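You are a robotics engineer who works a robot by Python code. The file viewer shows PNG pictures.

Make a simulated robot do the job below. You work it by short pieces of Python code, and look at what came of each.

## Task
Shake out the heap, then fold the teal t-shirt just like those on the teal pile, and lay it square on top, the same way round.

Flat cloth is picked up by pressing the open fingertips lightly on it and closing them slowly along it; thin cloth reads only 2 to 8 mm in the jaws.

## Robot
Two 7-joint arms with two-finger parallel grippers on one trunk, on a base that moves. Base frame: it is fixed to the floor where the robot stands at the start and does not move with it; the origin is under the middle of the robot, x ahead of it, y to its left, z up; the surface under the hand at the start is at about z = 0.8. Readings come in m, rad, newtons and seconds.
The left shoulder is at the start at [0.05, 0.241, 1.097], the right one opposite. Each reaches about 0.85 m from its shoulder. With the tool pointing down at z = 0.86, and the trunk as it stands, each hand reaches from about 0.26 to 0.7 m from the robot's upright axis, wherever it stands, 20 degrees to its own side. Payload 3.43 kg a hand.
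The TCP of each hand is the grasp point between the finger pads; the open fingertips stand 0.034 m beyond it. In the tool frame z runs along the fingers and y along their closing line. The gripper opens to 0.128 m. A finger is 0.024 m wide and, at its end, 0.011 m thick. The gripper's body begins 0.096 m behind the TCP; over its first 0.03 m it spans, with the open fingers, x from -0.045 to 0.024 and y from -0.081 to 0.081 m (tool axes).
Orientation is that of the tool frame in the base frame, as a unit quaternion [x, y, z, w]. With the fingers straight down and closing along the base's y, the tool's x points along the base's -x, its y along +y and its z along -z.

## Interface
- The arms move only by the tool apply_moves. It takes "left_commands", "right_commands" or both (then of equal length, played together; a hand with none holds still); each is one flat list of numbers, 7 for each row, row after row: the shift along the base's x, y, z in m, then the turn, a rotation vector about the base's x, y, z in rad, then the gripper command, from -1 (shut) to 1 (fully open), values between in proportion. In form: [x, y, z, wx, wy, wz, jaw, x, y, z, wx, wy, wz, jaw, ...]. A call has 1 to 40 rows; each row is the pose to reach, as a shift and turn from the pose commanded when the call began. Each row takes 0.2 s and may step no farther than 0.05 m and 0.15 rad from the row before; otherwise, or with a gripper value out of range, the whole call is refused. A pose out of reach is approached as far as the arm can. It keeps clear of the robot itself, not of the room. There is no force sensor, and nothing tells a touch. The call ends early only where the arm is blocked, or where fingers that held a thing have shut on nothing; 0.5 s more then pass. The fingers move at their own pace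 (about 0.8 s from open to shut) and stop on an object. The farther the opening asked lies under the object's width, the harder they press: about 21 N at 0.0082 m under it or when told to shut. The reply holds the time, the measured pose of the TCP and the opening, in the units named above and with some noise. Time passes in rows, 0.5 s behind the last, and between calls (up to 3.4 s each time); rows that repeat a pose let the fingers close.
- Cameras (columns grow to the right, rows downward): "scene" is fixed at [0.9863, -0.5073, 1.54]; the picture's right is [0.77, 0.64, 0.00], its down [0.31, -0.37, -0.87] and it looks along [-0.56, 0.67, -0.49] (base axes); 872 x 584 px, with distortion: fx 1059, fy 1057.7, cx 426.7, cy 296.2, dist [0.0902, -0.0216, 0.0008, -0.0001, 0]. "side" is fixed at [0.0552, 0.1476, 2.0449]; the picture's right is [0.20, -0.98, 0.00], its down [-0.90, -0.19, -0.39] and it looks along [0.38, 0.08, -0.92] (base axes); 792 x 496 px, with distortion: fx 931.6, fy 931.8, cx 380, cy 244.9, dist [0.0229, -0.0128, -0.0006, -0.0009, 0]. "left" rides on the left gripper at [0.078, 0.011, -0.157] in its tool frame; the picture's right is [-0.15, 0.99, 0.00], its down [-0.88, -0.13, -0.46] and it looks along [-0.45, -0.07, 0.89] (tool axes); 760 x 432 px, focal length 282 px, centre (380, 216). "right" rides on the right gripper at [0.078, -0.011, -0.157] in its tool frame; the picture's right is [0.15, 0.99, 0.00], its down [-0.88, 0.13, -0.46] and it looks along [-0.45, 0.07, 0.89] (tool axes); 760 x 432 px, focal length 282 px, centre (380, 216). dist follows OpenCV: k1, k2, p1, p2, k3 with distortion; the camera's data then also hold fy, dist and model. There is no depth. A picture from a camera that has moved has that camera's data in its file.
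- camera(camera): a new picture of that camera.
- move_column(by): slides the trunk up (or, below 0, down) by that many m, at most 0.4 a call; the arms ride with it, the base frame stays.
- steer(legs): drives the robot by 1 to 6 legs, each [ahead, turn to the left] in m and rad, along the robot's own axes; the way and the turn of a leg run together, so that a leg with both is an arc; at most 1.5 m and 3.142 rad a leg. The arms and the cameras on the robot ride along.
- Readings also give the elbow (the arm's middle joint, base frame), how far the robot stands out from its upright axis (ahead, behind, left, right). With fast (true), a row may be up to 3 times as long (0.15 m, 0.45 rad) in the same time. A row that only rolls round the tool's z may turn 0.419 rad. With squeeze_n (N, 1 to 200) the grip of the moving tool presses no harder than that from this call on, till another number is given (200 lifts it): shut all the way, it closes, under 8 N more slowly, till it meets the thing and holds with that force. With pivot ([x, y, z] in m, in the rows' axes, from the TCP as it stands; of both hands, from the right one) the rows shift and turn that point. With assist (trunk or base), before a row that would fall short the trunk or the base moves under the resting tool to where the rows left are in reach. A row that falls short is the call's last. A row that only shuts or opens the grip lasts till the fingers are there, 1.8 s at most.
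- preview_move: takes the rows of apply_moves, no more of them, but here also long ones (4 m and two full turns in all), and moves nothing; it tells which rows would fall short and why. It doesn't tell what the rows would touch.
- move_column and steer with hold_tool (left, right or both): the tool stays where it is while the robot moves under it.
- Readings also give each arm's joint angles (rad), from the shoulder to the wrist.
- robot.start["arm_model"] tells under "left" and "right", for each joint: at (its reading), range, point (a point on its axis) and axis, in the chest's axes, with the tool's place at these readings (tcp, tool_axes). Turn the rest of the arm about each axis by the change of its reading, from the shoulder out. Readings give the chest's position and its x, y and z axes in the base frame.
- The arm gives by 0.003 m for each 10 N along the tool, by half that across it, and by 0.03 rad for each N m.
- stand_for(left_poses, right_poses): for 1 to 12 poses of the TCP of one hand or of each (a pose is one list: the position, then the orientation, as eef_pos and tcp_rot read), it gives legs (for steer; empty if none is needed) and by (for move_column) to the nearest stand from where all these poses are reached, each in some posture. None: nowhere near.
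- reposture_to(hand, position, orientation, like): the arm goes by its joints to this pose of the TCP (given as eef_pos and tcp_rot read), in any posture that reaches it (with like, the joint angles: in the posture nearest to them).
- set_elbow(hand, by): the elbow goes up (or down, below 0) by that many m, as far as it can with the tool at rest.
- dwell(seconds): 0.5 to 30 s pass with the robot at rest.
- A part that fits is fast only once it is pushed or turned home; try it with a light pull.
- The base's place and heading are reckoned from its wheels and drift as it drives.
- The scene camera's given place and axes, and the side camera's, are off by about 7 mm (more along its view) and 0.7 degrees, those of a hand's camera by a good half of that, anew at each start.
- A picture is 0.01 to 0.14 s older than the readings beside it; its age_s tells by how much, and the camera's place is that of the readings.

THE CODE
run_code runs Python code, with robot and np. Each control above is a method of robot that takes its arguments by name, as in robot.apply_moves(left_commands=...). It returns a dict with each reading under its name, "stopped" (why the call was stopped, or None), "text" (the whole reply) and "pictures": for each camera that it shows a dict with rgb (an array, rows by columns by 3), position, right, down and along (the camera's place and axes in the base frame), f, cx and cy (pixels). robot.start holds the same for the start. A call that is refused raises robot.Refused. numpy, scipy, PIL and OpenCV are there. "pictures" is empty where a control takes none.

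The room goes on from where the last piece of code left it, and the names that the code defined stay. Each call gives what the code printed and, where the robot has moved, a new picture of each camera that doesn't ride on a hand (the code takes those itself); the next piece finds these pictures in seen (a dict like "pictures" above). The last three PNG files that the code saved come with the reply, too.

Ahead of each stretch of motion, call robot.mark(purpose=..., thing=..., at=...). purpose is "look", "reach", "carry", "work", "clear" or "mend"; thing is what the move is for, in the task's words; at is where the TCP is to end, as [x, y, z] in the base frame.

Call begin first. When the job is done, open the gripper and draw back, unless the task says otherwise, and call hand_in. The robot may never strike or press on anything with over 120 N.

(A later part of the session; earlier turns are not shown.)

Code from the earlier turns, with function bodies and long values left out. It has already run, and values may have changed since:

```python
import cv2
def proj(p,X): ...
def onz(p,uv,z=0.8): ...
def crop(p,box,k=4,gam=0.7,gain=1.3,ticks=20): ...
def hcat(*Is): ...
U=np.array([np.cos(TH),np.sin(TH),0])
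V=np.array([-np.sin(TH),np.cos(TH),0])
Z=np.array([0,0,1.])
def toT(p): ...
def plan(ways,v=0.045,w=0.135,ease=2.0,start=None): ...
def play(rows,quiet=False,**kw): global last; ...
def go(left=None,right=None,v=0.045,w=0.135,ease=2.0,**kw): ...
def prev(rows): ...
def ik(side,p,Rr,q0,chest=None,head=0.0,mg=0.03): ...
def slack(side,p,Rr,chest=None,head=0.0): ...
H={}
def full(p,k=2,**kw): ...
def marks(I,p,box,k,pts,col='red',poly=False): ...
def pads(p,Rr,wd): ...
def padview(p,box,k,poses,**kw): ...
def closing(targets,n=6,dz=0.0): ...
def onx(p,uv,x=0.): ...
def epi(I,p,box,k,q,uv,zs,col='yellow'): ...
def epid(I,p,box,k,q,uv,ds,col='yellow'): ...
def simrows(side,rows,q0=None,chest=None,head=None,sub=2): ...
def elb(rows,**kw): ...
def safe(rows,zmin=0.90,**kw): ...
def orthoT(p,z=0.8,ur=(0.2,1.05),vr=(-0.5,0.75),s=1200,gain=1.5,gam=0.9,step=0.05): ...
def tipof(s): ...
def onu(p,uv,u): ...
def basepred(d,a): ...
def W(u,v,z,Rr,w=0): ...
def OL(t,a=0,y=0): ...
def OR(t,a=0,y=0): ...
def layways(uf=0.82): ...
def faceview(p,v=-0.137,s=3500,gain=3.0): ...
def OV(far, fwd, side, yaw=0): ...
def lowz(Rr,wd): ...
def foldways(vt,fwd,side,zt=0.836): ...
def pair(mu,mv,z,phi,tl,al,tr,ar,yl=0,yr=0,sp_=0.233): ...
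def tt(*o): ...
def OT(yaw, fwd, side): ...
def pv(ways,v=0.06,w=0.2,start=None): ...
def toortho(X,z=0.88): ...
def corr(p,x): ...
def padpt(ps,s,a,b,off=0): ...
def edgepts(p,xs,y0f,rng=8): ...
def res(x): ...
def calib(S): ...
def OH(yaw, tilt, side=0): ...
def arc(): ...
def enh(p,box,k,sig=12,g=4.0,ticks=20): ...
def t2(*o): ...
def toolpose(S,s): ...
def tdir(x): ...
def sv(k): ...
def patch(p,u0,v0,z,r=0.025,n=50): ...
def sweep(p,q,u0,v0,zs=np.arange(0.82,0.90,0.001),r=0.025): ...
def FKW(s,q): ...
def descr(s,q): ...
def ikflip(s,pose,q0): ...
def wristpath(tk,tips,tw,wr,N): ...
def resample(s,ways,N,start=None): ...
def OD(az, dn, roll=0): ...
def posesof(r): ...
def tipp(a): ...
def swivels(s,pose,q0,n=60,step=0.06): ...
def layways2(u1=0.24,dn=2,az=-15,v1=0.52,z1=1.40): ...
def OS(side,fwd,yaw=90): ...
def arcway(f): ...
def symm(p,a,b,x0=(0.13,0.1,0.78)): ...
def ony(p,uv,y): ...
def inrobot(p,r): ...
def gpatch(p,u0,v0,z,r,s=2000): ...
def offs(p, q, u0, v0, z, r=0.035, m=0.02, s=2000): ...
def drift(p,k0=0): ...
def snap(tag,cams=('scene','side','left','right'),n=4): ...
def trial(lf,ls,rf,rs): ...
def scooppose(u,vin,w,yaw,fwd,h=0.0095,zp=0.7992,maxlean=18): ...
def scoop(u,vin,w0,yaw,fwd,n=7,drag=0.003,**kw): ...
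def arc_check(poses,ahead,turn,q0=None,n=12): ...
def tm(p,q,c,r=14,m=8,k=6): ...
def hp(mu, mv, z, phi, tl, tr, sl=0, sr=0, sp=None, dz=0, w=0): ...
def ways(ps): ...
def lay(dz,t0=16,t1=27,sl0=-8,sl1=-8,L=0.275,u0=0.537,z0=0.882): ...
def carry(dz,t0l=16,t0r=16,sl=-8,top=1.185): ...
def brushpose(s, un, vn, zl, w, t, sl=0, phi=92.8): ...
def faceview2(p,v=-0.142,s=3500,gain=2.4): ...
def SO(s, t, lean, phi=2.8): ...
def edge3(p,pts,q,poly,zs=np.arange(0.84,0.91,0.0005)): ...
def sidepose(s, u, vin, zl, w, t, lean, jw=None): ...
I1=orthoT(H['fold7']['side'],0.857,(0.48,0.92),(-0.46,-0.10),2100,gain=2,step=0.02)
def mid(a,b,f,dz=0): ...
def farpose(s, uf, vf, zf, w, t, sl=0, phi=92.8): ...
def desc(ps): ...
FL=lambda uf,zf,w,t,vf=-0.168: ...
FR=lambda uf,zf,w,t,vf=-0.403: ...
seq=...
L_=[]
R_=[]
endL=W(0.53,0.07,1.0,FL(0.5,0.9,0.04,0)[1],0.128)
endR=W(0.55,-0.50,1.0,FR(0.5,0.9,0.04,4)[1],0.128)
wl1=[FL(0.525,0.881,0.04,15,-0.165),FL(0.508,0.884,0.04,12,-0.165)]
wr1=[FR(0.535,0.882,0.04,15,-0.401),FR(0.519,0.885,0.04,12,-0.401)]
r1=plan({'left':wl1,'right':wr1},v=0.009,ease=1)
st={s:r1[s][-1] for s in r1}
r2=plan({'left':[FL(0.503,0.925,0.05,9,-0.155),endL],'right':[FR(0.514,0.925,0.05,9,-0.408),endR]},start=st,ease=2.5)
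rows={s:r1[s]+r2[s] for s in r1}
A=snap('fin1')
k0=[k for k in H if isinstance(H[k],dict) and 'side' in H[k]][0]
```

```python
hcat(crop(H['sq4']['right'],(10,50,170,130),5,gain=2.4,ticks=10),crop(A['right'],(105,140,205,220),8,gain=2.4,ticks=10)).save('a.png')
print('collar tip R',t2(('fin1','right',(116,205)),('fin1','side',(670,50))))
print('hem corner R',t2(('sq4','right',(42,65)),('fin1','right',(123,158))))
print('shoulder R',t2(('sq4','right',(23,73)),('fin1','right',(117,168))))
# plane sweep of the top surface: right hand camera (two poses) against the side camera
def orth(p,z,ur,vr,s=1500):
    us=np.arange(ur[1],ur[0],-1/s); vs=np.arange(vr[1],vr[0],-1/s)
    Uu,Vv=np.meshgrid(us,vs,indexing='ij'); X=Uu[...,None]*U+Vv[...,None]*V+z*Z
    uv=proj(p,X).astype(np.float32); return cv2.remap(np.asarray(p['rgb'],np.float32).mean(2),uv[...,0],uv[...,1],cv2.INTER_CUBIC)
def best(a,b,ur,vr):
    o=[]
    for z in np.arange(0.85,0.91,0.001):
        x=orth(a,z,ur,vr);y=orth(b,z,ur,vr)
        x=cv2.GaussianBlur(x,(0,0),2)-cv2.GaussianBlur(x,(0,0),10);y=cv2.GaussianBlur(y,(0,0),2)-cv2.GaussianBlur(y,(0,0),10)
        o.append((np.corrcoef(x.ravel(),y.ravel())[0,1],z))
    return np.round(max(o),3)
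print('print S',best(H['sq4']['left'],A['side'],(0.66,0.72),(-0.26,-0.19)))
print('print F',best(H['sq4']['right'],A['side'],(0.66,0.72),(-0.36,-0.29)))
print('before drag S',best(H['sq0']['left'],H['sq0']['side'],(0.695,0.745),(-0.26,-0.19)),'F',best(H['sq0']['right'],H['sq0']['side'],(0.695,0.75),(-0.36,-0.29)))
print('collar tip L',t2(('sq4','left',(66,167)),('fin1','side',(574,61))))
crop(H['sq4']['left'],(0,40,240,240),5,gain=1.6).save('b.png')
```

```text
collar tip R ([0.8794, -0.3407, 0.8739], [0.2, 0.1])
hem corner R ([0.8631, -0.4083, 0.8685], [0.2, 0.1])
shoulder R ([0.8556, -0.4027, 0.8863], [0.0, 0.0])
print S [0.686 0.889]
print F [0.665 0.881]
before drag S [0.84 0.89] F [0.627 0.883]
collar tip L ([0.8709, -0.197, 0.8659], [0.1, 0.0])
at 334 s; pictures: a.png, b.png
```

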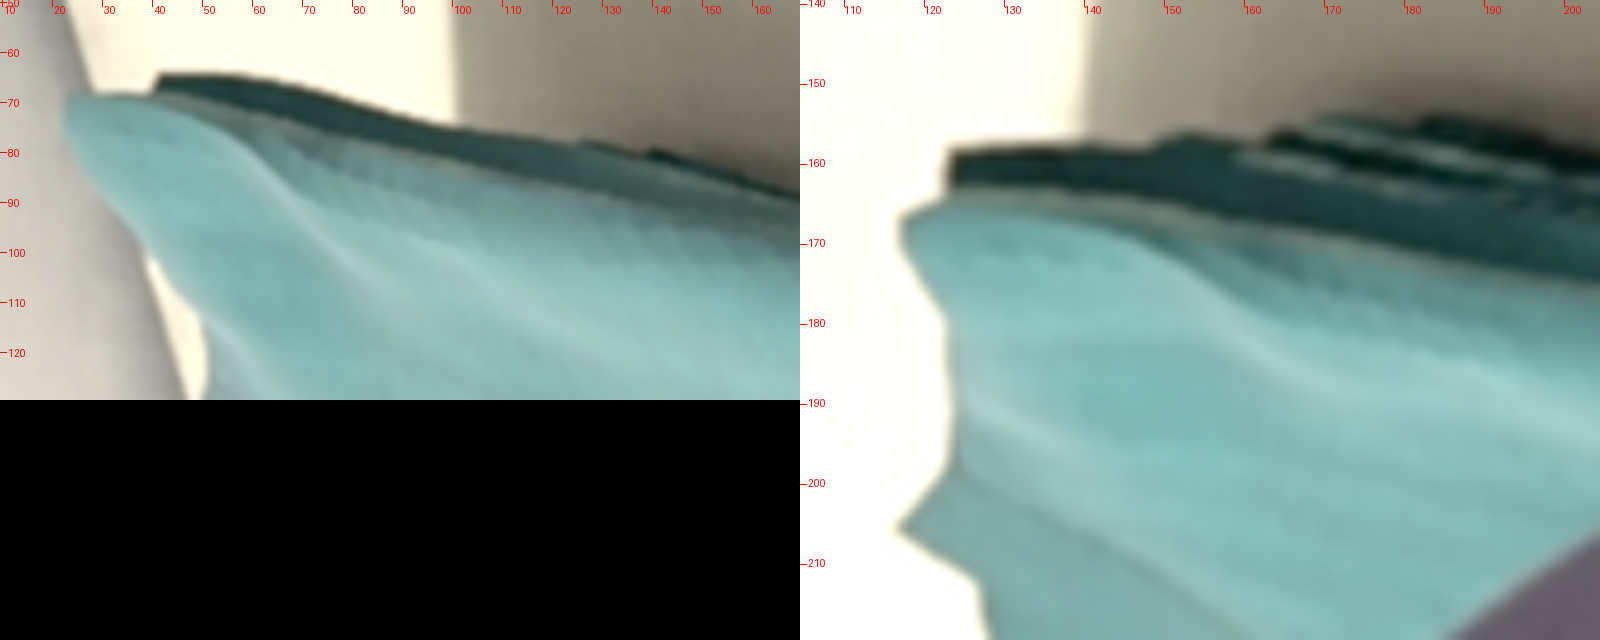

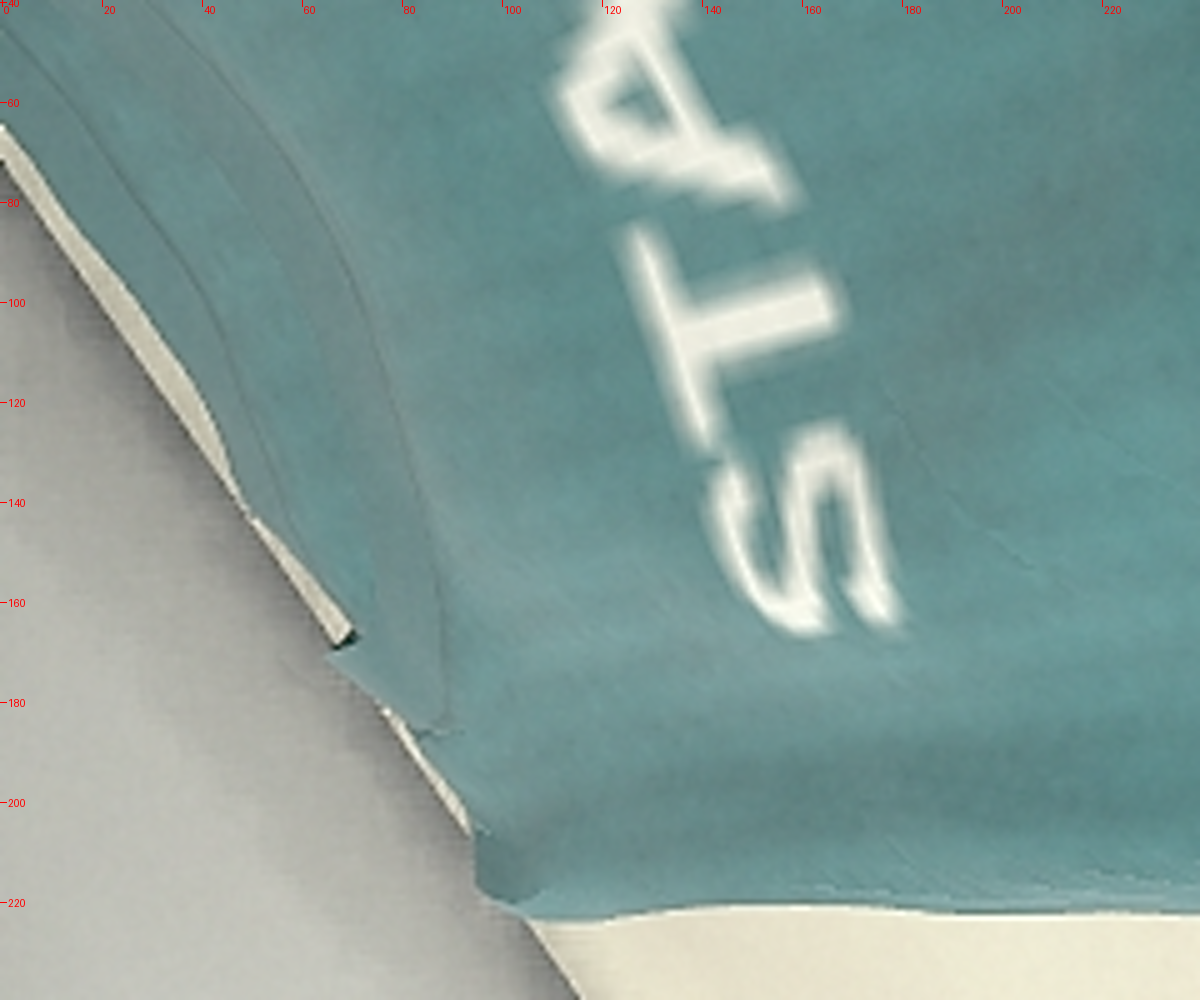

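Request:
hand_in()

```text
Handed in.
```

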